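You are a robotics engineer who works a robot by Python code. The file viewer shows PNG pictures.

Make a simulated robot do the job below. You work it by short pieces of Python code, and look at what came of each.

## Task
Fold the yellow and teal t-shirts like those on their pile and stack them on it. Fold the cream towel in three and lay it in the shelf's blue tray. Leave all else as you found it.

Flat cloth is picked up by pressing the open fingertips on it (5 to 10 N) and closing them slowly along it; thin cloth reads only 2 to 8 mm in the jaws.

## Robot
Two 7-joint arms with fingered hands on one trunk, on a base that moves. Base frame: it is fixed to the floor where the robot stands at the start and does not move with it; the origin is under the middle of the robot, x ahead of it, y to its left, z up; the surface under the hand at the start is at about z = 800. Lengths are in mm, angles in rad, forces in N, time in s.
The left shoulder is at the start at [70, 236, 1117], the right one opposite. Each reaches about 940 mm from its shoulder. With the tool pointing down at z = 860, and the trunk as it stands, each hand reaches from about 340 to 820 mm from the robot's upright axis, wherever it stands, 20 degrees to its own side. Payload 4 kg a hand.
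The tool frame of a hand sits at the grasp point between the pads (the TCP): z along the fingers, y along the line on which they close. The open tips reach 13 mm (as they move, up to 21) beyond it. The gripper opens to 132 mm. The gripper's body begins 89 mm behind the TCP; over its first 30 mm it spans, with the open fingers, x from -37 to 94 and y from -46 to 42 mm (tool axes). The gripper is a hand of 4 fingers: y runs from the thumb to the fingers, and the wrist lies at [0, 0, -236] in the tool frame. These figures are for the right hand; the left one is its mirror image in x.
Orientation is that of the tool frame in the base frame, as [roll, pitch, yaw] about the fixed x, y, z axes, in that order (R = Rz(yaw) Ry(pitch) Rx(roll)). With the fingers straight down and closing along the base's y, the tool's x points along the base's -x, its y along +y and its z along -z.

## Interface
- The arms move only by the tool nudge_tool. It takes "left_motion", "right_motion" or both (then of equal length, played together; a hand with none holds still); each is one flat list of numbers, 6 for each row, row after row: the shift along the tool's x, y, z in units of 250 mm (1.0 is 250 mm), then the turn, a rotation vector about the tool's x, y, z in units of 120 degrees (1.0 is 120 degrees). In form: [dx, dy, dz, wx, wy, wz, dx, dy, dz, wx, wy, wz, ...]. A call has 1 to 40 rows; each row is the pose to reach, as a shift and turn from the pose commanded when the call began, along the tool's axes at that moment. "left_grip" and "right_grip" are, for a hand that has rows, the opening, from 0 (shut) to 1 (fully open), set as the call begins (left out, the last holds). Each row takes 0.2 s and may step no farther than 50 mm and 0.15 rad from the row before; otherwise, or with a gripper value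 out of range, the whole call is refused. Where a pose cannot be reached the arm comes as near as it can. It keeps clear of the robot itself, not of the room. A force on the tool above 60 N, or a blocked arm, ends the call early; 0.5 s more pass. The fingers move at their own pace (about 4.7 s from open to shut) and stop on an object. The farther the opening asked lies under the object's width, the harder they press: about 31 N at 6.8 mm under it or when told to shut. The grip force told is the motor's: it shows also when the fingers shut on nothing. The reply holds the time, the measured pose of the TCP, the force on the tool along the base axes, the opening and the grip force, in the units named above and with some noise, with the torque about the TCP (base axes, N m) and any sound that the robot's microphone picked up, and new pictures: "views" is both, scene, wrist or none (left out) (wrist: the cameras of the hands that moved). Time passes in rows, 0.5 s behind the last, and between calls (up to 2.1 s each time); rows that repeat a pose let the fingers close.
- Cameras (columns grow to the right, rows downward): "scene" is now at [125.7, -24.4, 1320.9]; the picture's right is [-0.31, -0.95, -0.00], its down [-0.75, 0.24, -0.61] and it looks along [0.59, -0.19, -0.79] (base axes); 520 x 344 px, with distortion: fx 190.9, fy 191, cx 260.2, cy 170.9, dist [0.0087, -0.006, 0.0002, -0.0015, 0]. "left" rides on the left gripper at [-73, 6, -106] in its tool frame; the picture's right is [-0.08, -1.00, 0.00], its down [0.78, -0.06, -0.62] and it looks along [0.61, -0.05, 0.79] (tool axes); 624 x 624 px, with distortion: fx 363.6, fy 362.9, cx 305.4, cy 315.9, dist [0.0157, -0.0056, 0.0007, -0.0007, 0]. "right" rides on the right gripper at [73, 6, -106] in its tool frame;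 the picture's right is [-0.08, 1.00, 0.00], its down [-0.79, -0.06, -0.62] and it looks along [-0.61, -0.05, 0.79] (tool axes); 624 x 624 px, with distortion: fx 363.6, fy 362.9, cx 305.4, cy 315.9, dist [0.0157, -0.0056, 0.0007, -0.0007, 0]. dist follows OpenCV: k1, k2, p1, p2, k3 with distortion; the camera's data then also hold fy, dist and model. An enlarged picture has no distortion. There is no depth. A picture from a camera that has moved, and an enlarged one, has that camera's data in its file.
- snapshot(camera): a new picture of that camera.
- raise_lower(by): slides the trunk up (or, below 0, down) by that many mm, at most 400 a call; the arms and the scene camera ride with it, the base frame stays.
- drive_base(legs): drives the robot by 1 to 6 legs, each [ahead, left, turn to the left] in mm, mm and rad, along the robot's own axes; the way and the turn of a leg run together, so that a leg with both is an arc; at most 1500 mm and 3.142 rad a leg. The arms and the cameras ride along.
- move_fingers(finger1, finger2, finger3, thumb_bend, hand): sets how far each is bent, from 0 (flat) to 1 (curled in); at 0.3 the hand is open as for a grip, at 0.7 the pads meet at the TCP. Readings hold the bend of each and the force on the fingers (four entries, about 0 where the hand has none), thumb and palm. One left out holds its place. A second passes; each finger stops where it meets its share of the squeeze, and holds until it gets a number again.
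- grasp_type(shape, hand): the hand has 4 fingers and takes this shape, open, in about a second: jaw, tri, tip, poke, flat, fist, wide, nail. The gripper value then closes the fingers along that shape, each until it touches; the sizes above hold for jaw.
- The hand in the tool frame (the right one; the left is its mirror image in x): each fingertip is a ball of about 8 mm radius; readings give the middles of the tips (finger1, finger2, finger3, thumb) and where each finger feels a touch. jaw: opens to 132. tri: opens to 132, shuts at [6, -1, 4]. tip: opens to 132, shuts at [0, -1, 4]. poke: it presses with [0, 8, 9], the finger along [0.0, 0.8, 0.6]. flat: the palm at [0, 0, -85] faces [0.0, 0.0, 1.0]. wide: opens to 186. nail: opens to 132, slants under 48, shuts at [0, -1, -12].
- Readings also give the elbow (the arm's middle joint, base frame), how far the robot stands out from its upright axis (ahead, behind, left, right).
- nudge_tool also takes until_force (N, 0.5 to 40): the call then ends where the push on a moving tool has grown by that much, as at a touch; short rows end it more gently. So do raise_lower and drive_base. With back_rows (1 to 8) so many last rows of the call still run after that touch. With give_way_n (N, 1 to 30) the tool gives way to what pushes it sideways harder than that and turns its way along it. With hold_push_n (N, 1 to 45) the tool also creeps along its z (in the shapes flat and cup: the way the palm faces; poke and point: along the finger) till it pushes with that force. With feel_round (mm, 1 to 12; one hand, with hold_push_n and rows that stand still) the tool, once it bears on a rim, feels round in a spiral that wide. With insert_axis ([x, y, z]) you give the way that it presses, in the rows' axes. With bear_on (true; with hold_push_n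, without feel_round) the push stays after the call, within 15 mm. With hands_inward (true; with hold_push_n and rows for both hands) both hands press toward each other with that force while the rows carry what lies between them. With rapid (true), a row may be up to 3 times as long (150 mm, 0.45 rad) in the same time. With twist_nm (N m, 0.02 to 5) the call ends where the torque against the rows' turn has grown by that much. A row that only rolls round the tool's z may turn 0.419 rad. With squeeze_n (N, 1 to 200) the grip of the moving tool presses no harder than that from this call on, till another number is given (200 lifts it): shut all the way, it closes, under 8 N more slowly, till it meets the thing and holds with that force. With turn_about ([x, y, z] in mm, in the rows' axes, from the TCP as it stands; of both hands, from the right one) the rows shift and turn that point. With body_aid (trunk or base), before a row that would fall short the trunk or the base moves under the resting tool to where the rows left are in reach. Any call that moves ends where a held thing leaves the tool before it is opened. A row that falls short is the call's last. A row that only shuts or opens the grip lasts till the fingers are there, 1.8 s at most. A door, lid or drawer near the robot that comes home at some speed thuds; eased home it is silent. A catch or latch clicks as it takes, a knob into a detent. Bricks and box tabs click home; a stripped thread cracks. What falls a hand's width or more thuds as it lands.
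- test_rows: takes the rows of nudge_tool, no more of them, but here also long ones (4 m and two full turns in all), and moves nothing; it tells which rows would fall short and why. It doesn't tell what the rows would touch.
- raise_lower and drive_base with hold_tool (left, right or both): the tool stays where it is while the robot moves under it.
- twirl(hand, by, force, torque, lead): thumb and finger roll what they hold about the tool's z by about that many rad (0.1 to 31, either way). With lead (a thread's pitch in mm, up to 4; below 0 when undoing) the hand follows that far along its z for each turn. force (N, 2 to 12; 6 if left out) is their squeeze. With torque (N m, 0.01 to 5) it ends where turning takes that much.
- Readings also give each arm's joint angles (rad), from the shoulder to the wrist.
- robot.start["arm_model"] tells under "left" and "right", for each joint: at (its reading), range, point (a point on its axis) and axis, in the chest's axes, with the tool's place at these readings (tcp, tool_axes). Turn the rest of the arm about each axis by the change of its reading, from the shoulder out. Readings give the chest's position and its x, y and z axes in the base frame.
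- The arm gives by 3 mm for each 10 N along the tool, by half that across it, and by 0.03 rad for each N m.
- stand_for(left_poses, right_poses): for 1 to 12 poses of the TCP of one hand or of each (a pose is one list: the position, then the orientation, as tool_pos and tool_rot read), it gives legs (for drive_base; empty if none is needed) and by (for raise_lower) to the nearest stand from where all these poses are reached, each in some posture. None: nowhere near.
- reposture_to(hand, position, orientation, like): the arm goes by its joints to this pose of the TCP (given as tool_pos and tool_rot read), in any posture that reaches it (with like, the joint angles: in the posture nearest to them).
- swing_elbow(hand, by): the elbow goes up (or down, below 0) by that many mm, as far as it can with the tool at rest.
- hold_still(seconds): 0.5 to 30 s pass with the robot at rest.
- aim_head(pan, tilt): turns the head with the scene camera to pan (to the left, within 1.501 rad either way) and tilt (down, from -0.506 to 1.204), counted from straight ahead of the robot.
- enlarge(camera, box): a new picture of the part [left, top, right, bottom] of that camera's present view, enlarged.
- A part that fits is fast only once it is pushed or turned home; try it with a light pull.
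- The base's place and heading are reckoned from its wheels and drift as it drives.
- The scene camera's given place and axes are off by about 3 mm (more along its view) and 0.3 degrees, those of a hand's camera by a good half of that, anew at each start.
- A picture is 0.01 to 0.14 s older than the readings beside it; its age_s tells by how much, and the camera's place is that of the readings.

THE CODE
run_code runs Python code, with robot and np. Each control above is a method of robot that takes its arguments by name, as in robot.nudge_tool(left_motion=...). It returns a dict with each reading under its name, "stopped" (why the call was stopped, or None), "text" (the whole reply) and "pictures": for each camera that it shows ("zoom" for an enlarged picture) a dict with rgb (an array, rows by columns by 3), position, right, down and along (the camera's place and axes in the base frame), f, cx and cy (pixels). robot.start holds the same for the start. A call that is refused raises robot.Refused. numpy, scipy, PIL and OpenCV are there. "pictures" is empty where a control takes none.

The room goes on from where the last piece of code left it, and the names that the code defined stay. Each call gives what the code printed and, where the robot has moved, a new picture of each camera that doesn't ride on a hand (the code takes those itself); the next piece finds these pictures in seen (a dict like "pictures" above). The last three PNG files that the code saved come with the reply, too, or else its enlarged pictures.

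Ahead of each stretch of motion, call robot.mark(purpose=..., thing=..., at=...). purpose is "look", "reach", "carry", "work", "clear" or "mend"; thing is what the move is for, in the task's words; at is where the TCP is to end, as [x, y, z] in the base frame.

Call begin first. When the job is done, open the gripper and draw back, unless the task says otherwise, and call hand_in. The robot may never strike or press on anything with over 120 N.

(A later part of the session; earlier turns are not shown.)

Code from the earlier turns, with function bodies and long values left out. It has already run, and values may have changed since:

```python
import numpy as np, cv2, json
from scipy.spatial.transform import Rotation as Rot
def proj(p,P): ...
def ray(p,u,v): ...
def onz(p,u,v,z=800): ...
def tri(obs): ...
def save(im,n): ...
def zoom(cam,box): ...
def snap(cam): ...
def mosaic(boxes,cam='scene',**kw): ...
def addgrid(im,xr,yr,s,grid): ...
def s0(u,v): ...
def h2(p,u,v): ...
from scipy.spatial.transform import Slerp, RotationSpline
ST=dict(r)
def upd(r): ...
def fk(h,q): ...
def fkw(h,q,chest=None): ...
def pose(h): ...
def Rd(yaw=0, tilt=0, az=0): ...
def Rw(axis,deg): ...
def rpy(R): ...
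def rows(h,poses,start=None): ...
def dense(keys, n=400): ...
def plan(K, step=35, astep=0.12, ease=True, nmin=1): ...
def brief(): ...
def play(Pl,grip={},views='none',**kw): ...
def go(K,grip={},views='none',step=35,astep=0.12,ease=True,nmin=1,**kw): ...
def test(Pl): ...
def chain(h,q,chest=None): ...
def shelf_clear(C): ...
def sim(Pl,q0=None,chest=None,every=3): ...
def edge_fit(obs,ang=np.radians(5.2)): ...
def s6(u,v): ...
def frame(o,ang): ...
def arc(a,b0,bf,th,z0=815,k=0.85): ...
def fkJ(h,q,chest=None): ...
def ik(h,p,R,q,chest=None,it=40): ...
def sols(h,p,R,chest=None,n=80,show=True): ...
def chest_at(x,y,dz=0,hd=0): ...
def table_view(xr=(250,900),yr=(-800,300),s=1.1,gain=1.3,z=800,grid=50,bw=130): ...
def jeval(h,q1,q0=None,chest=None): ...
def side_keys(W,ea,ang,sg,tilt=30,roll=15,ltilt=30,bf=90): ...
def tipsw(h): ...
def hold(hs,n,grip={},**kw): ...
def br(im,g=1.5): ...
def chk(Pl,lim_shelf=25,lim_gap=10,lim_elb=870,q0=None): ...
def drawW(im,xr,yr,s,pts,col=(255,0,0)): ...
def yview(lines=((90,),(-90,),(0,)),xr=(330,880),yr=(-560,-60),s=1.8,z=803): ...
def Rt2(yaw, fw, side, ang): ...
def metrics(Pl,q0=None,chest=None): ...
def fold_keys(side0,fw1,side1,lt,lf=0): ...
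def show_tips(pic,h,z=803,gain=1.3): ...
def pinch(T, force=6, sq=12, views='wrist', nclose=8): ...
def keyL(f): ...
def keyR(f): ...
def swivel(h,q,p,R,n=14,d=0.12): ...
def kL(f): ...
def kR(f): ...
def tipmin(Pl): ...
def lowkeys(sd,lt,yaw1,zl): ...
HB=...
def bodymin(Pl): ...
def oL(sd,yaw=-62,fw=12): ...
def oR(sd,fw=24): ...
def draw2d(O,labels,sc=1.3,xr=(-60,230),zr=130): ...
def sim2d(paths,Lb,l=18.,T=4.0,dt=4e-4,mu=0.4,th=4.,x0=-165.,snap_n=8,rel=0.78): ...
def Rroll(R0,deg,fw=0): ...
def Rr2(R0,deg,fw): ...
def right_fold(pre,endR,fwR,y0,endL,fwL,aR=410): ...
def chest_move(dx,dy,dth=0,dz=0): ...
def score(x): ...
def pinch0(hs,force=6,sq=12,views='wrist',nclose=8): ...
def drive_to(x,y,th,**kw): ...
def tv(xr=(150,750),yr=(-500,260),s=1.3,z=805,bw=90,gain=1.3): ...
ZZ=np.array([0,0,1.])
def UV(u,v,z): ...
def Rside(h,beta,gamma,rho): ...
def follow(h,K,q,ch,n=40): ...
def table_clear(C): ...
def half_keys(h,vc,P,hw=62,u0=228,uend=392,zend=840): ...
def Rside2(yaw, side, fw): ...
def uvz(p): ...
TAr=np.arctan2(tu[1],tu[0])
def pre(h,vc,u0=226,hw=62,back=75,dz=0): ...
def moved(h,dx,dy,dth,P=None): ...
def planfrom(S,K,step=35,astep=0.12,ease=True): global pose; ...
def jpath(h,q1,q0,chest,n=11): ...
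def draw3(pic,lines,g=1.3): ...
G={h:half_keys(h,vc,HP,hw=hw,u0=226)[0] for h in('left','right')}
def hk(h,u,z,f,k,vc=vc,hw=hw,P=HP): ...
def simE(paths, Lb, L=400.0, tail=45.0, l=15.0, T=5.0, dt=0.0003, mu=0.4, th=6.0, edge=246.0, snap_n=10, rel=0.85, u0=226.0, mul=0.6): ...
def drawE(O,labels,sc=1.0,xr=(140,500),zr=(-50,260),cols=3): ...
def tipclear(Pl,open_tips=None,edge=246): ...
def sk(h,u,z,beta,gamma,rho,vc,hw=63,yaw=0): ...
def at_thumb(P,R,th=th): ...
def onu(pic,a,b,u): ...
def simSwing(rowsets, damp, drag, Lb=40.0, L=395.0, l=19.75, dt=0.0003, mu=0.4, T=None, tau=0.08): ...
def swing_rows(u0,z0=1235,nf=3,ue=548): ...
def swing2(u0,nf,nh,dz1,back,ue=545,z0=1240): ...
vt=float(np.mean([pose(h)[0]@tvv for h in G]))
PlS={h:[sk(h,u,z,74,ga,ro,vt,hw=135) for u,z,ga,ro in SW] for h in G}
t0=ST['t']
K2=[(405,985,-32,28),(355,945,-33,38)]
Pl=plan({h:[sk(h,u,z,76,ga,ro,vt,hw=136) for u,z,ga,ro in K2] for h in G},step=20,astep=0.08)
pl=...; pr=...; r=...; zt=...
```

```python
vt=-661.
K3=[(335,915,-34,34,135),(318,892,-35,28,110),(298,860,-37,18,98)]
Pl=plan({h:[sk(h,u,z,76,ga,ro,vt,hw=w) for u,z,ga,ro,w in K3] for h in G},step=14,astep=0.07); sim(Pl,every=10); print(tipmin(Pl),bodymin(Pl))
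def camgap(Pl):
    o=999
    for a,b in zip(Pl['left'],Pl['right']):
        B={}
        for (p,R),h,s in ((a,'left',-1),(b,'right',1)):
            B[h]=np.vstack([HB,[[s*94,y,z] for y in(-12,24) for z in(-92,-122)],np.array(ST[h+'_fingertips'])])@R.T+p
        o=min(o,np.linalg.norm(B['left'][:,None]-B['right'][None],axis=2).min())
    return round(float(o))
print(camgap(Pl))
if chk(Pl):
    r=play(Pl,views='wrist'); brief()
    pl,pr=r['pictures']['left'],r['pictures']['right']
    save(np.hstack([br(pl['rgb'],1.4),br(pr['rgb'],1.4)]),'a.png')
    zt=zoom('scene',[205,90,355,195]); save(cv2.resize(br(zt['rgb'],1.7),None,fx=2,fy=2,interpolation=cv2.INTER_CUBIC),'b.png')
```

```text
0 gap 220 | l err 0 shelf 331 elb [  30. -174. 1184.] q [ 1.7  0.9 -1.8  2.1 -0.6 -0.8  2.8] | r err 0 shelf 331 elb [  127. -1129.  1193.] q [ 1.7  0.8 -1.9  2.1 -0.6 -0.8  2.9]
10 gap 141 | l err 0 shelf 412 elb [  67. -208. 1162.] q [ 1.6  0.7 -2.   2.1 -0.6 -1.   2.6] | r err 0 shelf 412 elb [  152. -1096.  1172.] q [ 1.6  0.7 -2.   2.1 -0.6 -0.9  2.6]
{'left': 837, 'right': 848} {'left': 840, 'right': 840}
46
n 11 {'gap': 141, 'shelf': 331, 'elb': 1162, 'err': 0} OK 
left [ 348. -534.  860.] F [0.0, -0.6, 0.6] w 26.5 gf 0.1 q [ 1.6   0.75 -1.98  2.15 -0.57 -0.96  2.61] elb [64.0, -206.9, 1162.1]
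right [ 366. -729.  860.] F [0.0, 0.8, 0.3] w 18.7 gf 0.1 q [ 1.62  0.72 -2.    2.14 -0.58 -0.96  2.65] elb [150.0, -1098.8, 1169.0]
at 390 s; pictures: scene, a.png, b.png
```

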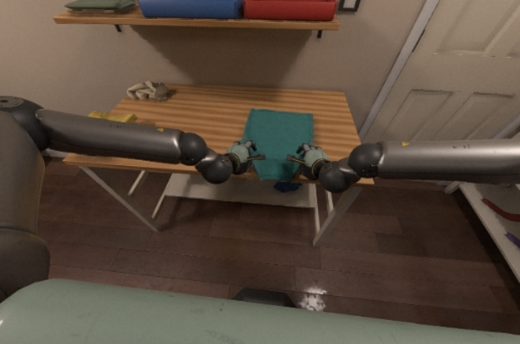

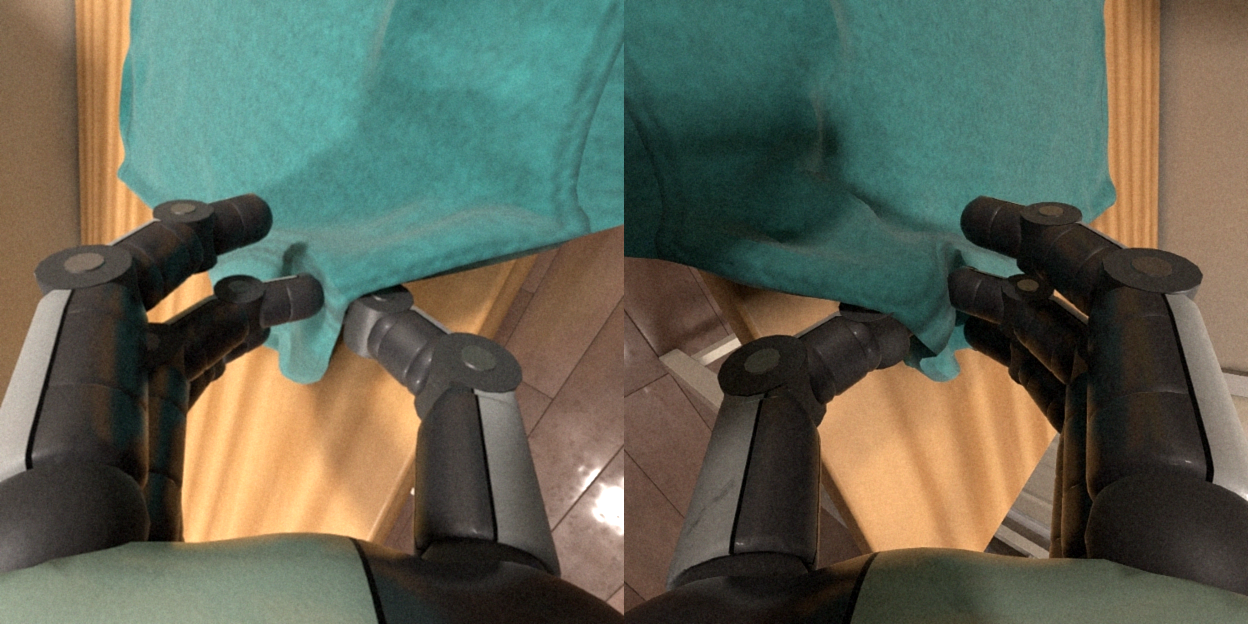

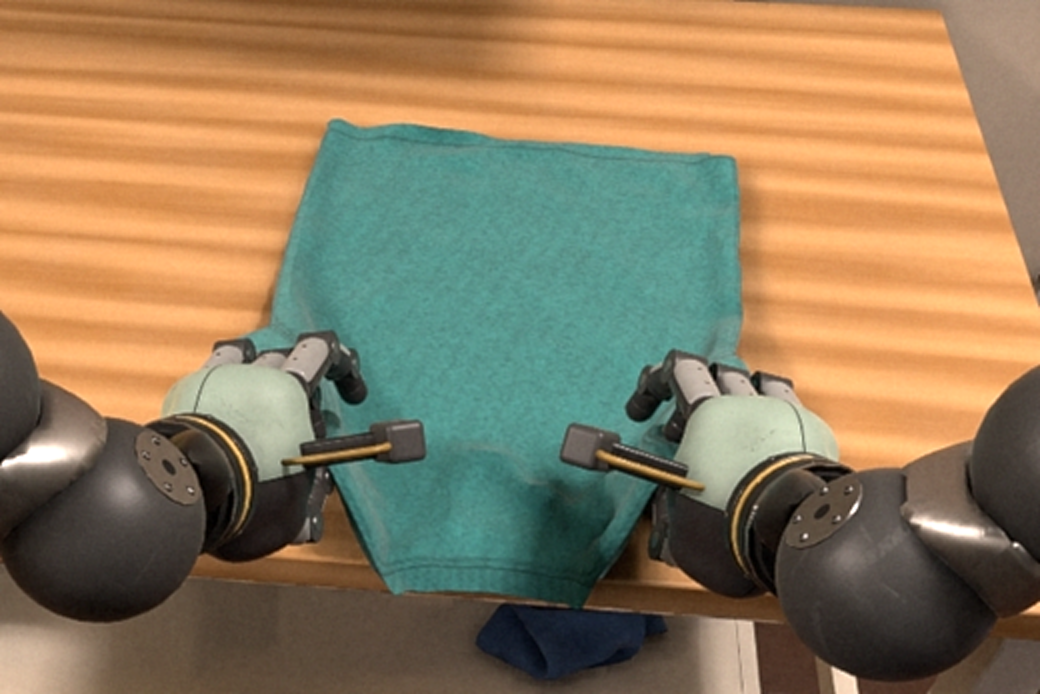

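```python
K4=[(288,838,-40,8,106),(280,829,-41,0,124),(274,828,-41,-3,137)]
Pl=plan({h:[sk(h,u,z,76,ga,ro,vt,hw=w) for u,z,ga,ro,w in K4] for h in G},step=10,astep=0.07); sim(Pl,every=10); print(tipmin(Pl),bodymin(Pl),camgap(Pl))
if chk(Pl):
    r=play(Pl,views='wrist'); brief()
    pl,pr=r['pictures']['left'],r['pictures']['right']
    save(np.hstack([br(pl['rgb'],1.4),br(pr['rgb'],1.4)]),'a.png')
    zt=zoom('scene',[205,90,355,195]); save(cv2.resize(br(zt['rgb'],1.7),None,fx=2,fy=2,interpolation=cv2.INTER_CUBIC),'b.png')
```

```text
0 gap 142 | l err 0 shelf 415 elb [  66. -208. 1161.] q [ 1.6  0.7 -2.   2.1 -0.6 -1.   2.6] | r err 0 shelf 415 elb [  151. -1097.  1168.] q [ 1.6  0.7 -2.   2.1 -0.6 -0.9  2.6]
8 gap 217 | l err 0 shelf 444 elb [  45. -187. 1172.] q [ 1.7  0.8 -2.1  2.2 -0.4 -0.9  2.2] | r err 0 shelf 444 elb [  135. -1120.  1180.] q [ 1.7  0.8 -2.2  2.2 -0.4 -0.9  2.2]
{'left': 805, 'right': 816} {'left': 813, 'right': 813} 47
n 9 {'gap': 142, 'shelf': 415, 'elb': 1161, 'err': 0} OK 
left [ 321. -497.  829.] F [0.1, -1.1, 0.4] w 26.5 gf 0.0 q [ 1.68  0.82 -2.16  2.19 -0.44 -0.91  2.17] elb [44.0, -187.9, 1176.0]
right [ 344. -770.  828.] F [-0.1, 0.6, 0.3] w 18.7 gf 0.1 q [ 1.68  0.8  -2.17  2.19 -0.44 -0.92  2.2 ] elb [133.1, -1124.0, 1177.1]
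at 392 s; pictures: scene, a.png, b.png
```

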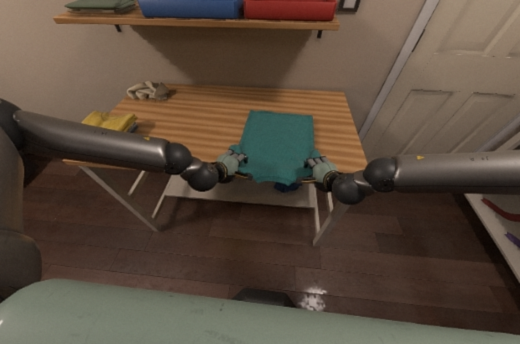

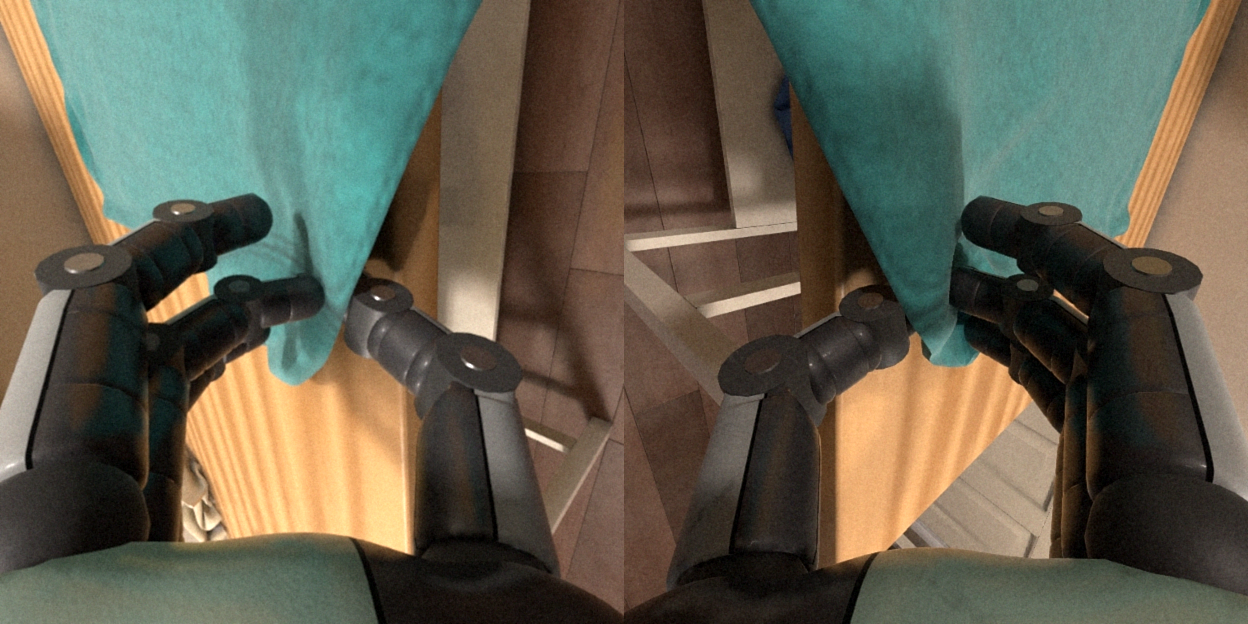

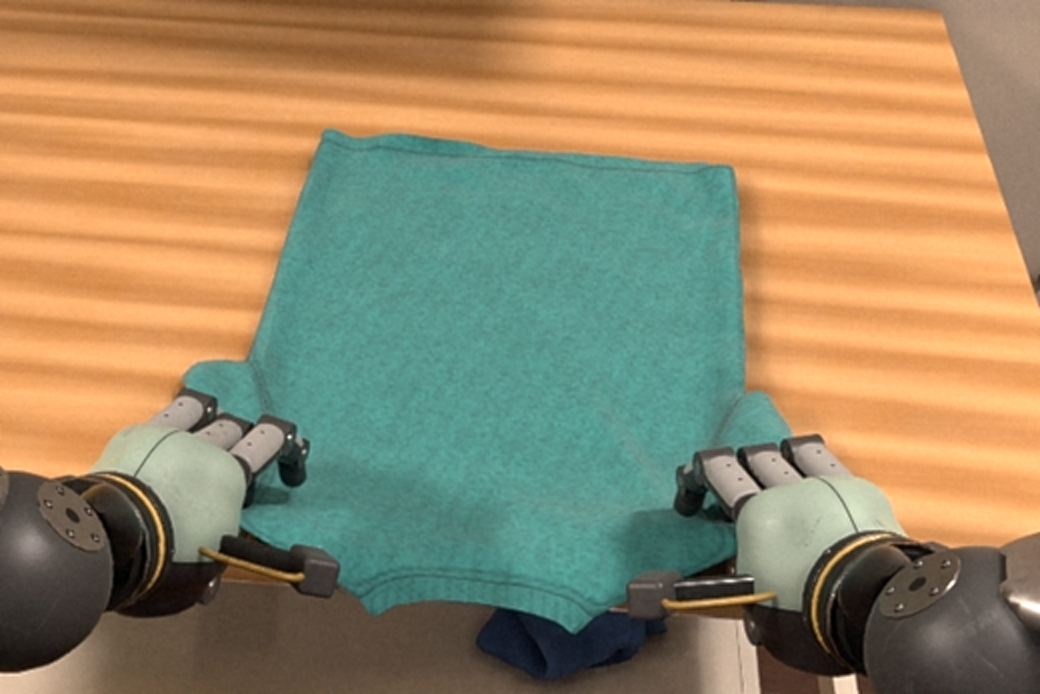

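```python
robot.mark(purpose='clear',thing='teal t-shirt',at=UV(235,vt+190,890).tolist())
K5=[(274,829,-41,-3,137),(262,830,-41,-3,138),(236,832,-42,-3,142),(228,885,-50,-3,185)]
Pl=plan({h:[sk(h,u,z,76,ga,ro,vt,hw=w) for u,z,ga,ro,w in K5[1:]] for h in G},step=13,astep=0.07)
Pl={h:[sk(h,*K5[0][:2],76,-41,-3,vt,hw=137)]*3+P for h,P in Pl.items()}; sim(Pl,every=20)
if chk(Pl):
    r=play(Pl,grip={'left':0.21,'right':0.21},views='wrist',squeeze_n=12); brief(); print(ST['left_shape'],ST['left_fingertips'],ST['right_fingertips'])
    save(table_view((220,780),(-950,-300),1.6,gain=1.5,z=803,bw=80),'b.png')
    pl,pr=r['pictures']['left'],r['pictures']['right']
    save(np.hstack([br(pl['rgb'],1.3),br(pr['rgb'],1.3)]),'a.png')
```

```text
0 gap 217 | l err 0 shelf 443 elb [  46. -188. 1175.] q [ 1.7  0.8 -2.2  2.2 -0.4 -0.9  2.2] | r err 0 shelf 443 elb [  134. -1122.  1178.] q [ 1.7  0.8 -2.2  2.2 -0.5 -0.9  2.2]
13 gap 308 | l err 0 shelf 443 elb [-1.000e+00 -1.580e+02  1.223e+03] q [ 1.9  1.  -2.1  2.3 -0.9 -0.6  2.5] | r err 0 shelf 443 elb [   94. -1161.  1226.] q [ 1.9  0.9 -2.1  2.3 -0.9 -0.6  2.5]
n 14 {'gap': 217, 'shelf': 443, 'elb': 1175, 'err': 0} OK 
left [ 270. -454.  885.] F [-0.1, -0.5, 0.7] w 28.1 gf 0.0 q [ 1.9   0.97 -2.08  2.36 -0.9  -0.64  2.48] elb [-3.0, -158.0, 1223.0]
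right [ 305. -822.  885.] F [0.1, 0.4, 0.3] w 26.9 gf 0.1 q [ 1.9   0.96 -2.09  2.35 -0.89 -0.64  2.48] elb [92.1, -1162.8, 1225.1]
tip [[-23.8, 103.0, -12.1], [-0.2, 22.2, 4.7], [22.8, 97.4, -8.5], [0.1, -23.2, 3.4]] [[22.9, 100.7, -11.2], [0.3, 22.4, 6.3], [-23.0, 101.6, -10.1], [-0.1, -23.7, 4.1]]
at 396 s; pictures: scene, b.png, a.png
```

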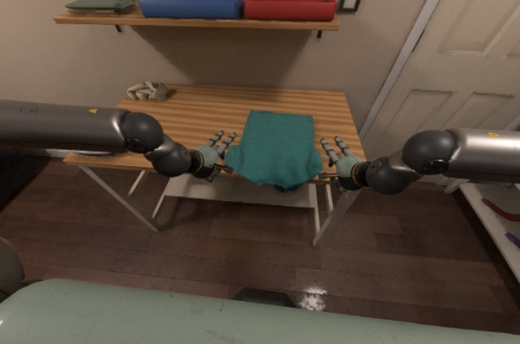

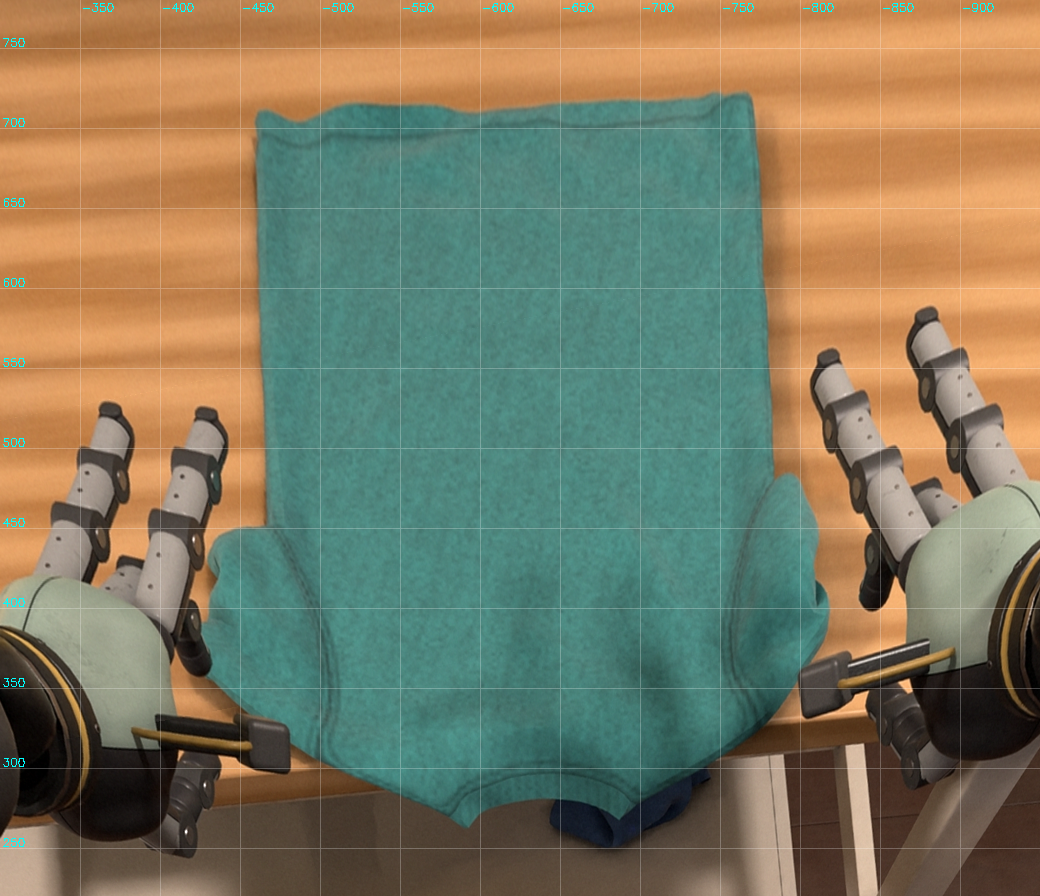

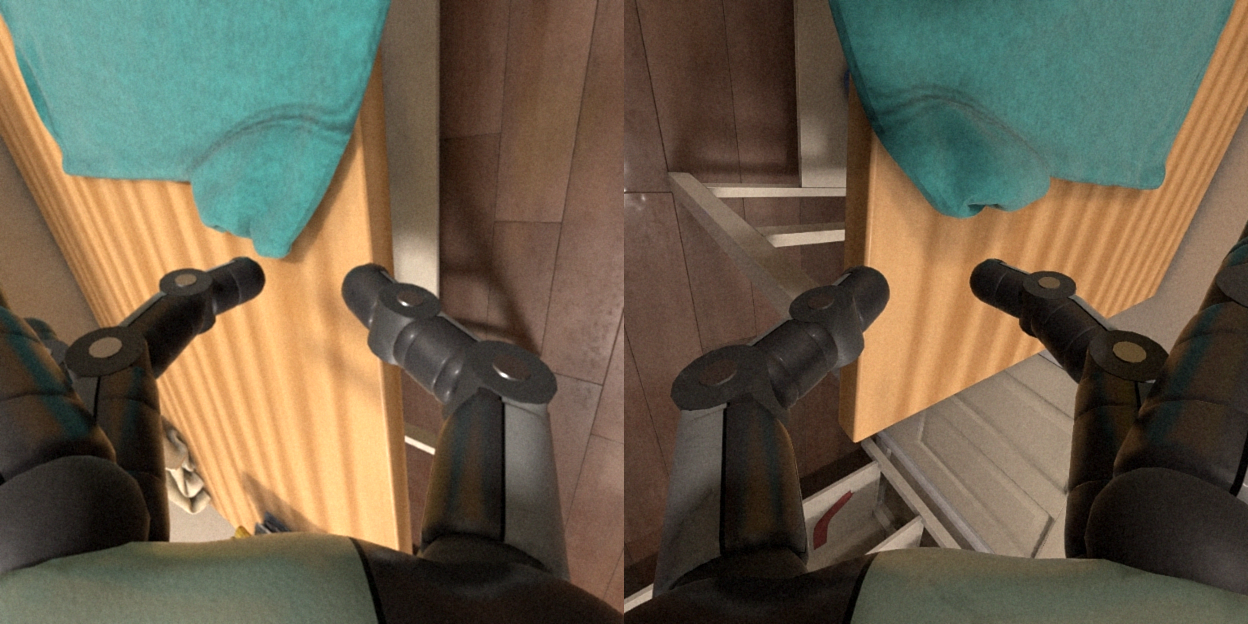

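```python
TO=np.array([266.,-639.,0]); TAng=np.radians(3.1); tea=np.array([np.cos(TAng),np.sin(TAng),0]); teb=np.array([-np.sin(TAng),np.cos(TAng),0])
def TW(a,b,z): return TO+a*tea+b*teb+np.array([0,0,z])
def TAB(p): d=np.asarray(p,float)-TO; return np.round([d@tea,d@teb,p[2]],1)
def Rlean(s,lean,fw=0,ydir=1):
    # s=-1 right flap, +1 left flap. lean>0: wrist toward the shirt's middle. ydir=+1: fingers on the inner side, -1: on the outer side. fw: fingers tipped forward
    inn=-s*teb; l=np.radians(lean); f=-ZZ*np.cos(l)-inn*np.sin(l); y=(inn*np.cos(l)-ZZ*np.sin(l))*ydir
    w=np.radians(fw); f=f*np.cos(w)+tea*np.sin(w)
    return np.array([np.cross(y,f),y,f]).T
def flap_keys(s,fwf=25,fwn=10,le=38):
    near='left' if s<0 else 'right'; far='right' if s<0 else 'left'
    N=lambda b,z,l:(TW(105,s*b,z),Rlean(s,l,fwn,-1)); F=lambda a,b,z,l:(TW(a,s*b,z),Rlean(s,l,fwf,1))
    seq=[{near:N(165,880,0),far:F(330,260,860,-48)},{near:N(165,815,0),far:F(330,250,850,-48)},{near:N(125,880,10),far:F(320,200,818,-48)},{near:N(125,880,10),far:F(320,132,816,-48)},
         {near:N(125,880,10),far:F(420,134,816,-48)},{near:N(105,882,18),far:F(420,112,852,-8)},{near:N(25,832,42),far:F(420,55,830,le)}]
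    return seq
def evalseq(seq,chest,q0,verbose=False):
    S={h:seq[0][h] for h in seq[0]}; q={}
    for h in S:
        q[h],e=ik(h,*S[h],q0[h],chest,120)
        if e>1: return None
    Pl=planfrom(S,{h:[k[h] for k in seq[1:]] for h in S},step=30,ease=False); m,qe=metrics(Pl,q,chest)
    if verbose: sim(Pl,q,chest,every=3)
    return m,q,qe
bx,by,bh=ST['robot x, y, heading']; qn={h:np.array(ST[h+'_joint angles']) for h in G}
for bu in (-170,-130,-90):
  for bv in (-620,-670,-720):
    for dz in (0,-90):
        b=UV(bu,bv,0); ch=chest_move(b[0]-bx,b[1]-by,0,dz); o=evalseq(flap_keys(-1),ch,{'left':[1.8,0.1,-1.9,1.7,-1.2,0.2,1.6],'right':[1.1,0.6,-0.9,1.2,-1.0,-0.1,0.9]})
        print(bu,bv,dz,o and o[0])
```

```text
-170 -620 0 None
-170 -620 -90 None
-170 -670 0 {'gap': 74, 'shelf': 67, 'elb': 1010, 'err': 25}
-170 -670 -90 {'gap': 58, 'shelf': 68, 'elb': 954, 'err': 0}
-170 -720 0 {'gap': 79, 'shelf': 69, 'elb': 1002, 'err': 51}
-170 -720 -90 {'gap': 56, 'shelf': 70, 'elb': 947, 'err': 46}
-130 -620 0 None
-130 -620 -90 None
-130 -670 0 {'gap': 104, 'shelf': 53, 'elb': 1004, 'err': 0}
-130 -670 -90 {'gap': 74, 'shelf': 65, 'elb': 947, 'err': 110}
-130 -720 0 {'gap': 95, 'shelf': 54, 'elb': 994, 'err': 19}
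-130 -720 -90 {'gap': 86, 'shelf': 64, 'elb': 939, 'err': 135}
-90 -620 0 None
-90 -620 -90 {'gap': 94, 'shelf': 65, 'elb': 956, 'err': 7}
-90 -670 0 {'gap': 116, 'shelf': 51, 'elb': 1001, 'err': 0}
-90 -670 -90 {'gap': 99, 'shelf': 64, 'elb': 945, 'err': 43}
-90 -720 0 {'gap': 124, 'shelf': 49, 'elb': 988, 'err': 0}
-90 -720 -90 {'gap': 105, 'shelf': 63, 'elb': 934, 'err': 136}
at 396 s; pictures: none, as the robot has not moved
```

```python
b=UV(-125,-668,0); D5=(b[0]-bx,b[1]-by,0); ch5=chest_move(*D5)
S={h:moved(h,*D5) for h in G}; print([TAB(S[h][0]) for h in G])
seq=flap_keys(-1)
P1=planfrom(S,{h:[(S[h][0]*0.5+seq[0][h][0]*0.5+[0,0,40],Slerp([0,1],Rot.from_matrix([S[h][1],seq[0][h][1]]))(0.5).as_matrix()),seq[0][h]] for h in G},step=35,astep=0.13)
q1=sim(P1,qn,ch5,every=4)
print([np.degrees(Rot.from_matrix(S[h][1].T@seq[0][h][1]).magnitude()).round() for h in G])
m,_,qe=evalseq(seq,ch5,q1,True)
```

```text
[array([187.7, 185.5, 884.9]), array([ 202.3, -184.3,  885. ])]
0 gap 300 | l err 0 shelf 291 elb [ 186. -160. 1233.] q [ 1.9  0.9 -2.1  2.4 -0.9 -0.6  2.5] | r err 0 shelf 286 elb [  255. -1162.  1222.] q [ 1.9  1.  -2.1  2.3 -0.8 -0.6  2.4]
4 gap 233 | l err 0 shelf 286 elb [ 265. -276. 1296.] q [ 2.   0.5 -1.9  2.3 -1.1 -0.3  2.5] | r err 0 shelf 241 elb [  200. -1206.  1200.] q [ 1.9  1.2 -2.1  2.2 -0.6 -0.3  1.7]
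8 gap 183 | l err 0 shelf 297 elb [ 301. -419. 1309.] q [ 2.   0.1 -1.9  1.9 -1.1  0.   2.2] | r err 0 shelf 214 elb [  203. -1205.  1189.] q [ 1.8  1.2 -2.1  1.9 -0.4  0.1  1.2]
12 gap 171 | l err 0 shelf 308 elb [ 294. -536. 1291.] q [ 2.  -0.3 -1.9  1.6 -1.2  0.2  1.9] | r err 0 shelf 203 elb [  237. -1183.  1177.] q [ 1.7  1.1 -2.2  1.6 -0.2  0.4  1. ]
[np.float64(81.0), np.float64(57.0)]
0 gap 166 | l err 0 shelf 313 elb [ 299. -541. 1273.] q [ 1.9 -0.3 -2.   1.6 -1.1  0.2  1.9] | r err 0 shelf 203 elb [  237. -1182.  1177.] q [ 1.7  1.1 -2.2  1.6 -0.2  0.4  1. ]
3 gap 167 | l err 0 shelf 302 elb [ 315. -482. 1265.] q [ 1.9 -0.1 -1.9  1.7 -1.1  0.1  1.9] | r err 0 shelf 226 elb [  252. -1171.  1164.] q [ 1.6  1.  -2.2  1.6 -0.2  0.3  1. ]
6 gap 135 | l err 0 shelf 300 elb [ 314. -440. 1277.] q [ 1.9 -0.  -1.9  1.9 -1.1  0.   1.9] | r err 0 shelf 236 elb [  283. -1141.  1155.] q [ 1.6  0.9 -2.1  1.7 -0.1  0.2  1. ]
9 gap 179 | l err 0 shelf 300 elb [ 314. -440. 1277.] q [ 1.9 -0.  -1.9  1.9 -1.1  0.   1.9] | r err 0 shelf 187 elb [  320. -1092.  1146.] q [ 1.5  0.7 -2.1  1.4 -0.1  0.3  1.1]
12 gap 179 | l err 0 shelf 297 elb [ 315. -423. 1273.] q [ 1.9  0.  -1.9  1.9 -1.   0.   1.9] | r err 0 shelf 131 elb [  344. -1047.  1180.] q [ 1.7  0.6 -2.2  1.3 -0.3  0.2  1.1]
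15 gap 156 | l err 0 shelf 294 elb [ 315. -390. 1267.] q [ 1.9  0.1 -1.9  2.  -1.  -0.   1.8] | r err 0 shelf 89 elb [ 360. -980. 1234.] q [ 1.8  0.4 -2.2  1.3 -0.6  0.1  1.1]
18 gap 128 | l err 0 shelf 295 elb [ 307. -330. 1243.] q [ 1.8  0.3 -1.9  2.1 -0.9 -0.1  1.7] | r err 0 shelf 82 elb [ 365. -877. 1245.] q [ 1.9  0.1 -2.3  1.1 -0.9  0.1  1.2]
21 gap 89 | l err 0 shelf 296 elb [ 276. -248. 1195.] q [ 1.7  0.6 -1.9  2.2 -0.6 -0.2  1.5] | r err 0 shelf 101 elb [ 339. -752. 1186.] q [ 1.7 -0.3 -2.5  0.7 -1.1  0.2  1. ]
23 gap 105 | l err 0 shelf 307 elb [ 239. -198. 1160.] q [ 1.6  0.7 -2.   2.2 -0.5 -0.2  1.3] | r err 52 shelf 112 elb [ 323. -732. 1107.] q [ 1.5 -0.4 -2.5  0.2 -1.4  0.1  0.8]
at 396 s; pictures: none, as the robot has not moved
```

```python
def flap_keys(s,fwf=22,fwn=8,le=28):
    near='left' if s<0 else 'right'; far='right' if s<0 else 'left'
    N=lambda b,z,l:(TW(105,s*b,z),Rlean(s,l,fwn,-1)); F=lambda a,b,z,l,fw=fwf:(TW(a,s*b,z),Rlean(s,l,fw,1))
    return [{near:N(165,880,0),far:F(330,260,860,-48)},{near:N(165,815,0),far:F(330,250,850,-48)},{near:N(125,880,10),far:F(320,200,821,-48)},{near:N(125,880,10),far:F(320,132,820,-48)},
         {near:N(125,880,10),far:F(420,134,820,-48)},{near:N(105,882,18),far:F(420,112,852,-10,20)},{near:N(25,832,42),far:F(420,55,830,le,16)}]
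b=UV(-95,-668,0); D5=(b[0]-bx,b[1]-by,0); ch5=chest_move(*D5)
S={h:moved(h,*D5) for h in G}
def midpose(A,B,dz=40,f=0.5): return (A[0]*(1-f)+B[0]*f+[0,0,dz],Slerp([0,1],Rot.from_matrix([A[1],B[1]]))(f).as_matrix())
seq=flap_keys(-1)
P1=planfrom(S,{h:[midpose(S[h],seq[0][h]),seq[0][h]] for h in G},step=35,astep=0.13); m,q1=metrics(P1,qn,ch5); print(m)
m,_,qe=evalseq(seq,ch5,q1,True); print(m)
seq2=flap_keys(1); S2=seq[-1]
P2=planfrom(S2,{h:[midpose(S2[h],seq2[0][h],80),seq2[0][h]] for h in G},step=35,astep=0.13); q2=sim(P2,qe,ch5)
print(evalseq(seq2,ch5,q2)[0])
```

```text
{'gap': 173, 'shelf': 192, 'elb': 1179, 'err': 0}
0 gap 168 | l err 0 shelf 296 elb [ 327. -539. 1276.] q [ 1.9 -0.3 -1.9  1.6 -1.1  0.2  1.9] | r err 0 shelf 192 elb [  252. -1191.  1179.] q [ 1.7  1.1 -2.2  1.7 -0.3  0.4  0.9]
3 gap 169 | l err 0 shelf 273 elb [ 344. -478. 1267.] q [ 1.9 -0.1 -1.9  1.8 -1.1  0.1  1.9] | r err 0 shelf 215 elb [  268. -1179.  1168.] q [ 1.7  1.1 -2.2  1.7 -0.2  0.3  0.9]
6 gap 136 | l err 0 shelf 271 elb [ 344. -439. 1277.] q [ 1.9 -0.  -1.8  1.9 -1.1  0.   1.9] | r err 0 shelf 222 elb [  303. -1149.  1160.] q [ 1.6  1.  -2.1  1.7 -0.2  0.2  1. ]
9 gap 193 | l err 0 shelf 271 elb [ 344. -439. 1277.] q [ 1.9 -0.  -1.8  1.9 -1.1  0.   1.9] | r err 0 shelf 168 elb [  343. -1100.  1153.] q [ 1.6  0.8 -2.1  1.4 -0.2  0.3  1.1]
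12 gap 192 | l err 0 shelf 267 elb [ 345. -418. 1272.] q [ 1.9  0.  -1.8  2.  -1.   0.   1.9] | r err 0 shelf 106 elb [  369. -1053.  1196.] q [ 1.7  0.6 -2.2  1.4 -0.4  0.2  1.1]
15 gap 167 | l err 0 shelf 264 elb [ 344. -381. 1265.] q [ 1.9  0.1 -1.8  2.  -1.  -0.   1.9] | r err 0 shelf 65 elb [ 388. -974. 1247.] q [ 1.9  0.4 -2.2  1.3 -0.7  0.2  1.2]
18 gap 148 | l err 0 shelf 271 elb [ 327. -292. 1222.] q [ 1.8  0.4 -1.9  2.2 -0.8 -0.2  1.7] | r err 0 shelf 56 elb [ 392. -850. 1247.] q [ 1.9  0.  -2.3  1.1 -1.   0.3  1.2]
21 gap 132 | l err 0 shelf 294 elb [ 264. -191. 1156.] q [ 1.6  0.8 -2.   2.2 -0.5 -0.2  1.3] | r err 28 shelf 67 elb [ 356. -729. 1129.] q [ 1.5 -0.4 -2.5  0.3 -1.4  0.4  0.8]
{'gap': 125, 'shelf': 56, 'elb': 1129, 'err': 28}
0 gap 135 | l err 0 shelf 289 elb [ 257. -184. 1163.] q [ 1.6  0.8 -2.   2.2 -0.5 -0.2  1.3] | r err 24 shelf 60 elb [ 357. -728. 1141.] q [ 1.6 -0.4 -2.5  0.3 -1.4  0.4  0.8]
3 gap 106 | l err 0 shelf 260 elb [ 210. -146. 1191.] q [ 1.7  1.  -1.9  2.2 -0.6  0.   1.3] | r err 0 shelf 78 elb [ 354. -736. 1239.] q [ 1.9 -0.3 -2.2  0.8 -1.4  0.3  1.1]
6 gap 35 | l err 0 shelf 214 elb [ 171. -124. 1197.] q [ 1.8  1.1 -1.9  2.1 -0.6  0.2  1.2] | r err 0 shelf 131 elb [ 350. -757. 1288.] q [ 2.  -0.3 -2.   1.2 -1.4  0.3  1.3]
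9 gap 53 | l err 0 shelf 177 elb [ 157. -116. 1188.] q [ 1.8  1.1 -2.   1.9 -0.5  0.3  1. ] | r err 0 shelf 200 elb [ 352. -764. 1290.] q [ 2.  -0.2 -1.9  1.4 -1.4  0.3  1.6]
12 gap 145 | l err 0 shelf 165 elb [ 168. -121. 1171.] q [ 1.7  1.1 -2.   1.6 -0.4  0.5  0.9] | r err 0 shelf 270 elb [ 354. -751. 1267.] q [ 1.9 -0.3 -1.8  1.5 -1.4  0.2  1.8]
14 gap 173 | l err 0 shelf 169 elb [ 175. -124. 1164.] q [ 1.6  1.1 -2.   1.5 -0.4  0.5  0.8] | r err 0 shelf 286 elb [ 355. -745. 1256.] q [ 1.9 -0.3 -1.8  1.5 -1.3  0.2  1.9]
{'gap': 117, 'shelf': 49, 'elb': 1118, 'err': 86}
at 396 s; pictures: none, as the robot has not moved
```

```python
def flap_keys(s,fwf=33,fwn=8,le=28):
    near='left' if s<0 else 'right'; far='right' if s<0 else 'left'
    N=lambda b,z,l:(TW(105,s*b,z),Rlean(s,l,fwn,-1)); F=lambda a,b,z,l,fw=fwf:(TW(a,s*b,z),Rlean(s,l,fw,1))
    return [{near:N(165,880,4),far:F(340,260,860,-48)},{near:N(165,815,4),far:F(340,250,850,-48)},{near:N(125,880,12),far:F(330,200,821,-48)},{near:N(125,880,12),far:F(330,132,820,-48)},
         {near:N(125,880,12),far:F(420,134,820,-48)},{near:N(105,882,18),far:F(420,112,852,-10)},{near:N(25,832,42),far:F(420,55,836,le)}]
for bu in (-95,-125):
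    b=UV(bu,-668,0); D5=(b[0]-bx,b[1]-by,0); ch5=chest_move(*D5); S={h:moved(h,*D5) for h in G}; seq=flap_keys(-1)
    P1=planfrom(S,{h:[midpose(S[h],seq[0][h]),seq[0][h]] for h in G},step=35,astep=0.13); m,q1=metrics(P1,qn,ch5); print(m)
    m,_,qe=evalseq(seq,ch5,q1,bu==-95); print(m,np.round(qe['right'],1))
    seq2=flap_keys(1); S2=seq[-1]
    P2=planfrom(S2,{h:[midpose(S2[h],seq2[0][h],80),seq2[0][h]] for h in G},step=35,astep=0.13); m,q2=metrics(P2,qe,ch5); print(m)
    print(evalseq(seq2,ch5,q2)[0])
```

```text
{'gap': 167, 'shelf': 214, 'elb': 1171, 'err': 0}
0 gap 163 | l err 0 shelf 287 elb [ 334. -518. 1274.] q [ 1.9 -0.2 -1.9  1.7 -1.1  0.1  1.9] | r err 0 shelf 222 elb [  236. -1201.  1170.] q [ 1.7  1.2 -2.2  1.8 -0.1  0.2  0.9]
3 gap 161 | l err 0 shelf 275 elb [ 342. -470. 1277.] q [ 1.9 -0.1 -1.9  1.9 -1.   0.1  1.9] | r err 0 shelf 246 elb [  256. -1188.  1160.] q [ 1.6  1.1 -2.2  1.8 -0.1  0.1  0.9]
6 gap 121 | l err 0 shelf 276 elb [ 340. -433. 1289.] q [ 2.  -0.  -1.9  1.9 -1.   0.   1.9] | r err 0 shelf 254 elb [  295. -1156.  1151.] q [ 1.6  1.  -2.2  1.8 -0.  -0.1  1. ]
9 gap 163 | l err 0 shelf 276 elb [ 340. -433. 1289.] q [ 2.  -0.  -1.9  1.9 -1.   0.   1.9] | r err 0 shelf 203 elb [  334. -1112.  1146.] q [ 1.6  0.8 -2.1  1.6 -0.   0.   1.1]
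12 gap 153 | l err 0 shelf 273 elb [ 341. -416. 1286.] q [ 1.9  0.1 -1.9  2.  -1.   0.   1.9] | r err 0 shelf 147 elb [  359. -1074.  1188.] q [ 1.7  0.7 -2.2  1.6 -0.3 -0.1  1.1]
15 gap 135 | l err 0 shelf 271 elb [ 339. -385. 1281.] q [ 1.9  0.1 -1.9  2.1 -0.9 -0.   1.9] | r err 0 shelf 113 elb [  383. -1003.  1236.] q [ 1.8  0.5 -2.2  1.6 -0.7 -0.2  1.2]
18 gap 125 | l err 0 shelf 273 elb [ 326. -296. 1239.] q [ 1.8  0.4 -2.   2.2 -0.7 -0.2  1.7] | r err 0 shelf 108 elb [ 396. -894. 1245.] q [ 1.9  0.1 -2.2  1.4 -1.  -0.2  1.3]
21 gap 114 | l err 0 shelf 295 elb [ 269. -196. 1172.] q [ 1.6  0.7 -2.1  2.2 -0.4 -0.2  1.3] | r err 0 shelf 127 elb [ 375. -765. 1201.] q [ 1.7 -0.3 -2.3  1.  -1.2 -0.1  1.2]
{'gap': 114, 'shelf': 107, 'elb': 1146, 'err': 0} [ 1.7 -0.3 -2.3  1.  -1.2 -0.1  1.2]
{'gap': 28, 'shelf': 125, 'elb': 1164, 'err': 0}
{'gap': 116, 'shelf': 101, 'elb': 1133, 'err': 0}
{'gap': 166, 'shelf': 219, 'elb': 1171, 'err': 0}
{'gap': 103, 'shelf': 111, 'elb': 1142, 'err': 0} [ 1.7 -0.3 -2.4  0.8 -1.2 -0.   1.1]
{'gap': 28, 'shelf': 126, 'elb': 1162, 'err': 0}
{'gap': 103, 'shelf': 105, 'elb': 1130, 'err': 0}
at 396 s; pictures: none, as the robot has not moved
```

```python
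robot.mark(purpose='reach',thing='teal t-shirt: right sleeve',at=TW(105,-165,815).tolist())
upd(robot.move_fingers(finger1=0.575,finger2=0.575,finger3=0.575,thumb_bend=0.59,hand='left'))
upd(robot.move_fingers(finger1=0.54,finger2=0.54,finger3=0.54,thumb_bend=0.66,hand='right'))
b=UV(-105,-668,0); r=drive_to(b[0],b[1],TAr)
def tview(xr=(230,770),yr=(-900,-370),s=1.8,z=803,lines=(),gain=1.5):
    im=table_view(xr,yr,s,gain=gain,z=z,bw=75)
    for L in lines:
        pts=np.array([[(yr[1]-p[1])*s,(xr[1]-p[0])*s] for p in L]).round().astype(np.int32); cv2.polylines(im,[pts],False,(255,60,60),1)
    return im
OUT=lambda:[[TW(0,b_,0),TW(448,b_,0)] for b_ in (-155,-89,0,89,155)]+[[TW(448,-155,0),TW(448,155,0)]]
save(tview(lines=OUT()),'b.png')
pl,pr=snap('left'),snap('right'); save(np.hstack([br(pl['rgb'],1.3),br(pr['rgb'],1.3)]),'a.png')
```

```text
drive [193.36  -5.54   0.  ] None [-45.5, -674.3, 0.094] []
at 401 s; pictures: scene, b.png, a.png
```

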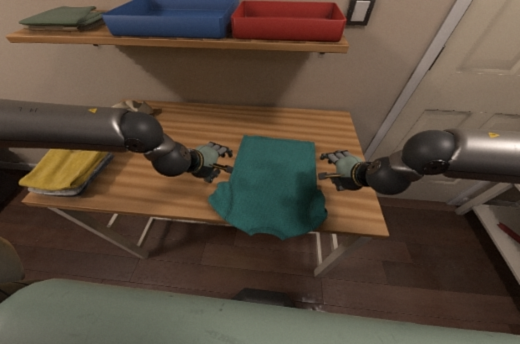

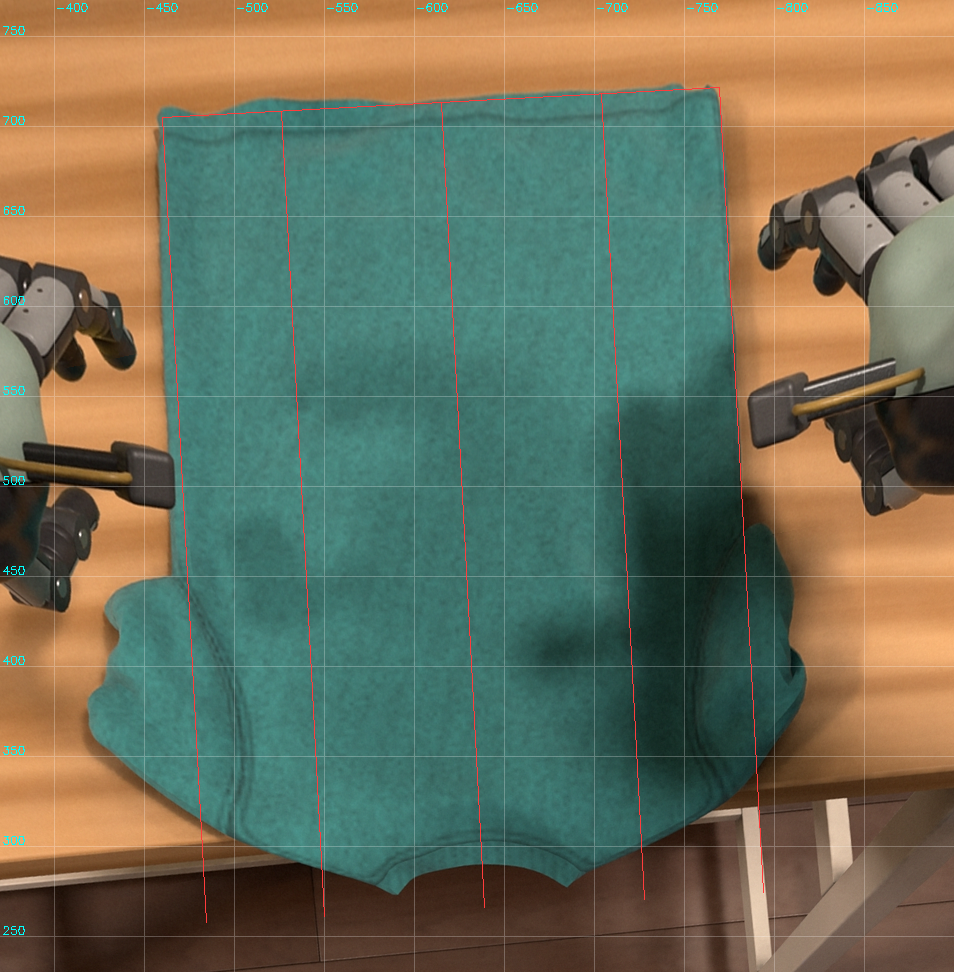

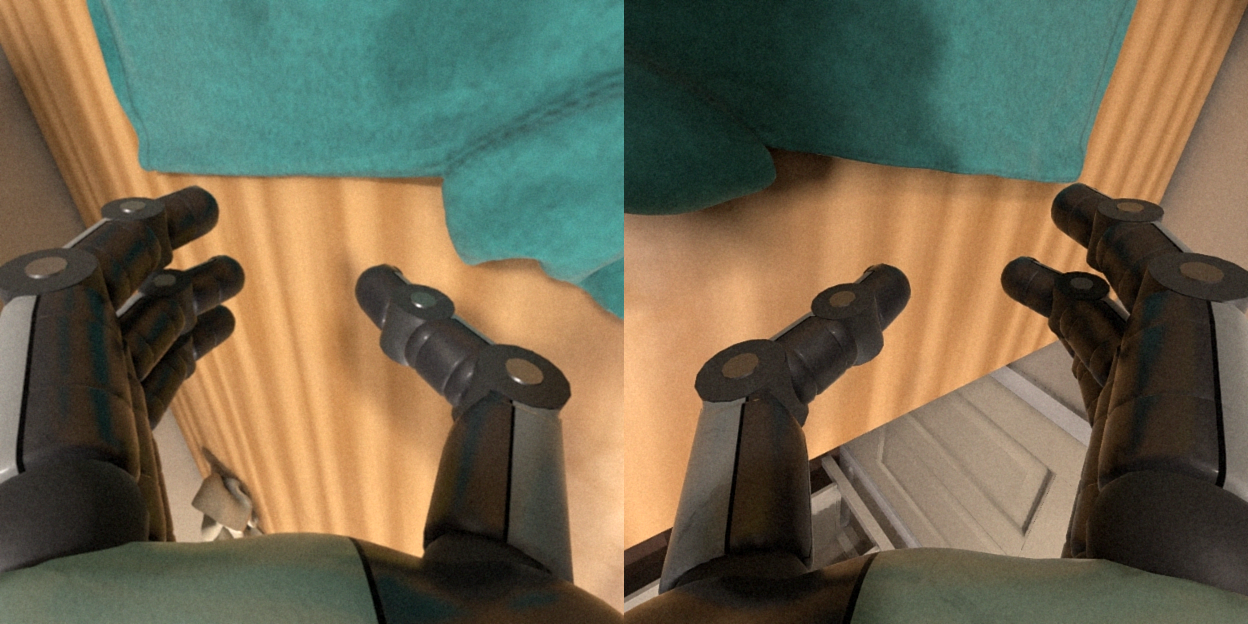

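```python
seq=flap_keys(-1); S={h:pose(h) for h in G}
tl=(TW(112,-166,858),Rlean(-1,4,8,-1)); tr=(TW(340,-240,850),Rlean(-1,-48,33,1))
Pl=plan({'left':[midpose(S['left'],tl,35),tl],'right':[midpose(S['right'],tr,15),tr]},step=30,astep=0.12); print(camgap(Pl),tipmin(Pl),bodymin(Pl))
if chk(Pl):
    r=play(Pl,views='wrist'); brief(); print([TAB(t) for t in tipsw('left')])
    pl,pr=r['pictures']['left'],r['pictures']['right']
    save(np.hstack([show_tips(pl,'left',810,1.8),br(pr['rgb'],1.5)]),'a.png')
```

```text
83 {'left': 841, 'right': 828} {'left': 887, 'right': 828}
n 15 {'gap': 145, 'shelf': 228, 'elb': 1168, 'err': 0} OK 
left [ 387. -799.  858.] F [-0.1, -0.5, 0.4] w 47.2 gf 0.1 q [ 1.93 -0.23 -1.9   1.66 -1.1   0.16  1.87] elb [321.9, -513.1, 1272.1]
right [ 619. -861.  849.] F [0.0, 0.5, 0.4] w 41.0 gf 0.0 q [ 1.66  1.15 -2.14  1.76 -0.13  0.15  0.94] elb [238.9, -1192.9, 1162.1]
[array([  90.3, -196.1,  852.2]), array([ 112.4, -195.4,  854.2]), array([ 135.5, -195.6,  857.4]), array([ 112.8, -137.9,  852.7])]
at 405 s; pictures: scene, a.png
```

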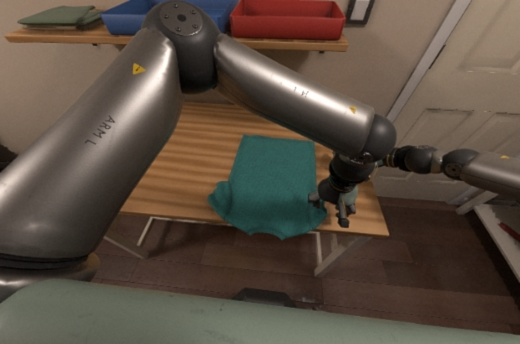

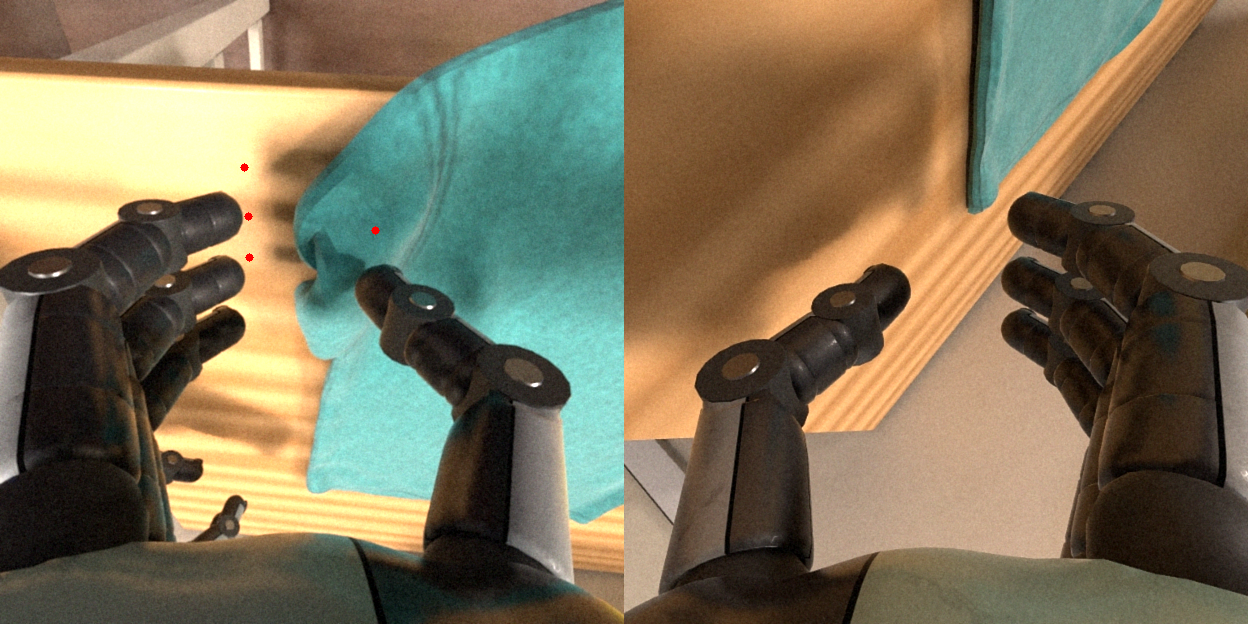

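```python
Rn=Rlean(-1,0,4,-1)
Pl=plan({'left':[(TW(110,-159,817),Rn)]},step=10,astep=0.06); print(tipmin(Pl))
if chk(Pl):
    r=play(Pl); brief()
    if not r['stopped']:
        upd(robot.move_fingers(finger1=0.64,finger2=0.78,finger3=0.64,thumb_bend=0.74,hand='left'))
        r=play({'left':[(TW(110,b_,z_),Rn) for b_,z_ in ((-157,817),(-155,817),(-154,818),(-154,818))]},views='wrist'); brief(); print(ST['left_fingertips'],ST['left_bend'])
        save(br(r['pictures']['left']['rgb'],1.5),'a.png')
        zt=zoom('scene',[280,160,370,240]); save(br(zt['rgb'],2.0),'b.png')
```

```text
{'left': 803}
n 7 {'gap': 139, 'shelf': 292, 'elb': 1245, 'err': 0} OK 
left [ 384. -792.  816.] F [0.1, -0.4, 0.7] w 47.2 gf 0.1 q [ 1.86 -0.29 -1.98  1.56 -1.09  0.2   1.82] elb [324.9, -532.9, 1248.0]
right [ 618. -861.  849.] F [0.0, 0.6, 0.4] w 41.0 gf 0.1 q [ 1.65  1.15 -2.14  1.76 -0.13  0.15  0.94] elb [240.0, -1192.8, 1163.8]
left [ 385. -786.  818.] F [-0.1, -0.7, 0.5] w 19.9 gf 0.0 q [ 1.86 -0.27 -1.98  1.57 -1.09  0.21  1.82] elb [327.0, -526.0, 1249.0]
right [ 618. -861.  849.] F [0.1, 0.6, 0.3] w 41.0 gf 0.3 q [ 1.65  1.15 -2.14  1.76 -0.12  0.15  0.94] elb [240.0, -1192.8, 1163.8]
[[-22.6, 18.0, 5.5], [0.1, 11.9, 1.8], [23.0, 18.9, 5.3], [0.0, -7.8, 1.9]] [0.64, 0.7, 0.64, 0.7]
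at 409 s; pictures: scene, a.png, b.png
```

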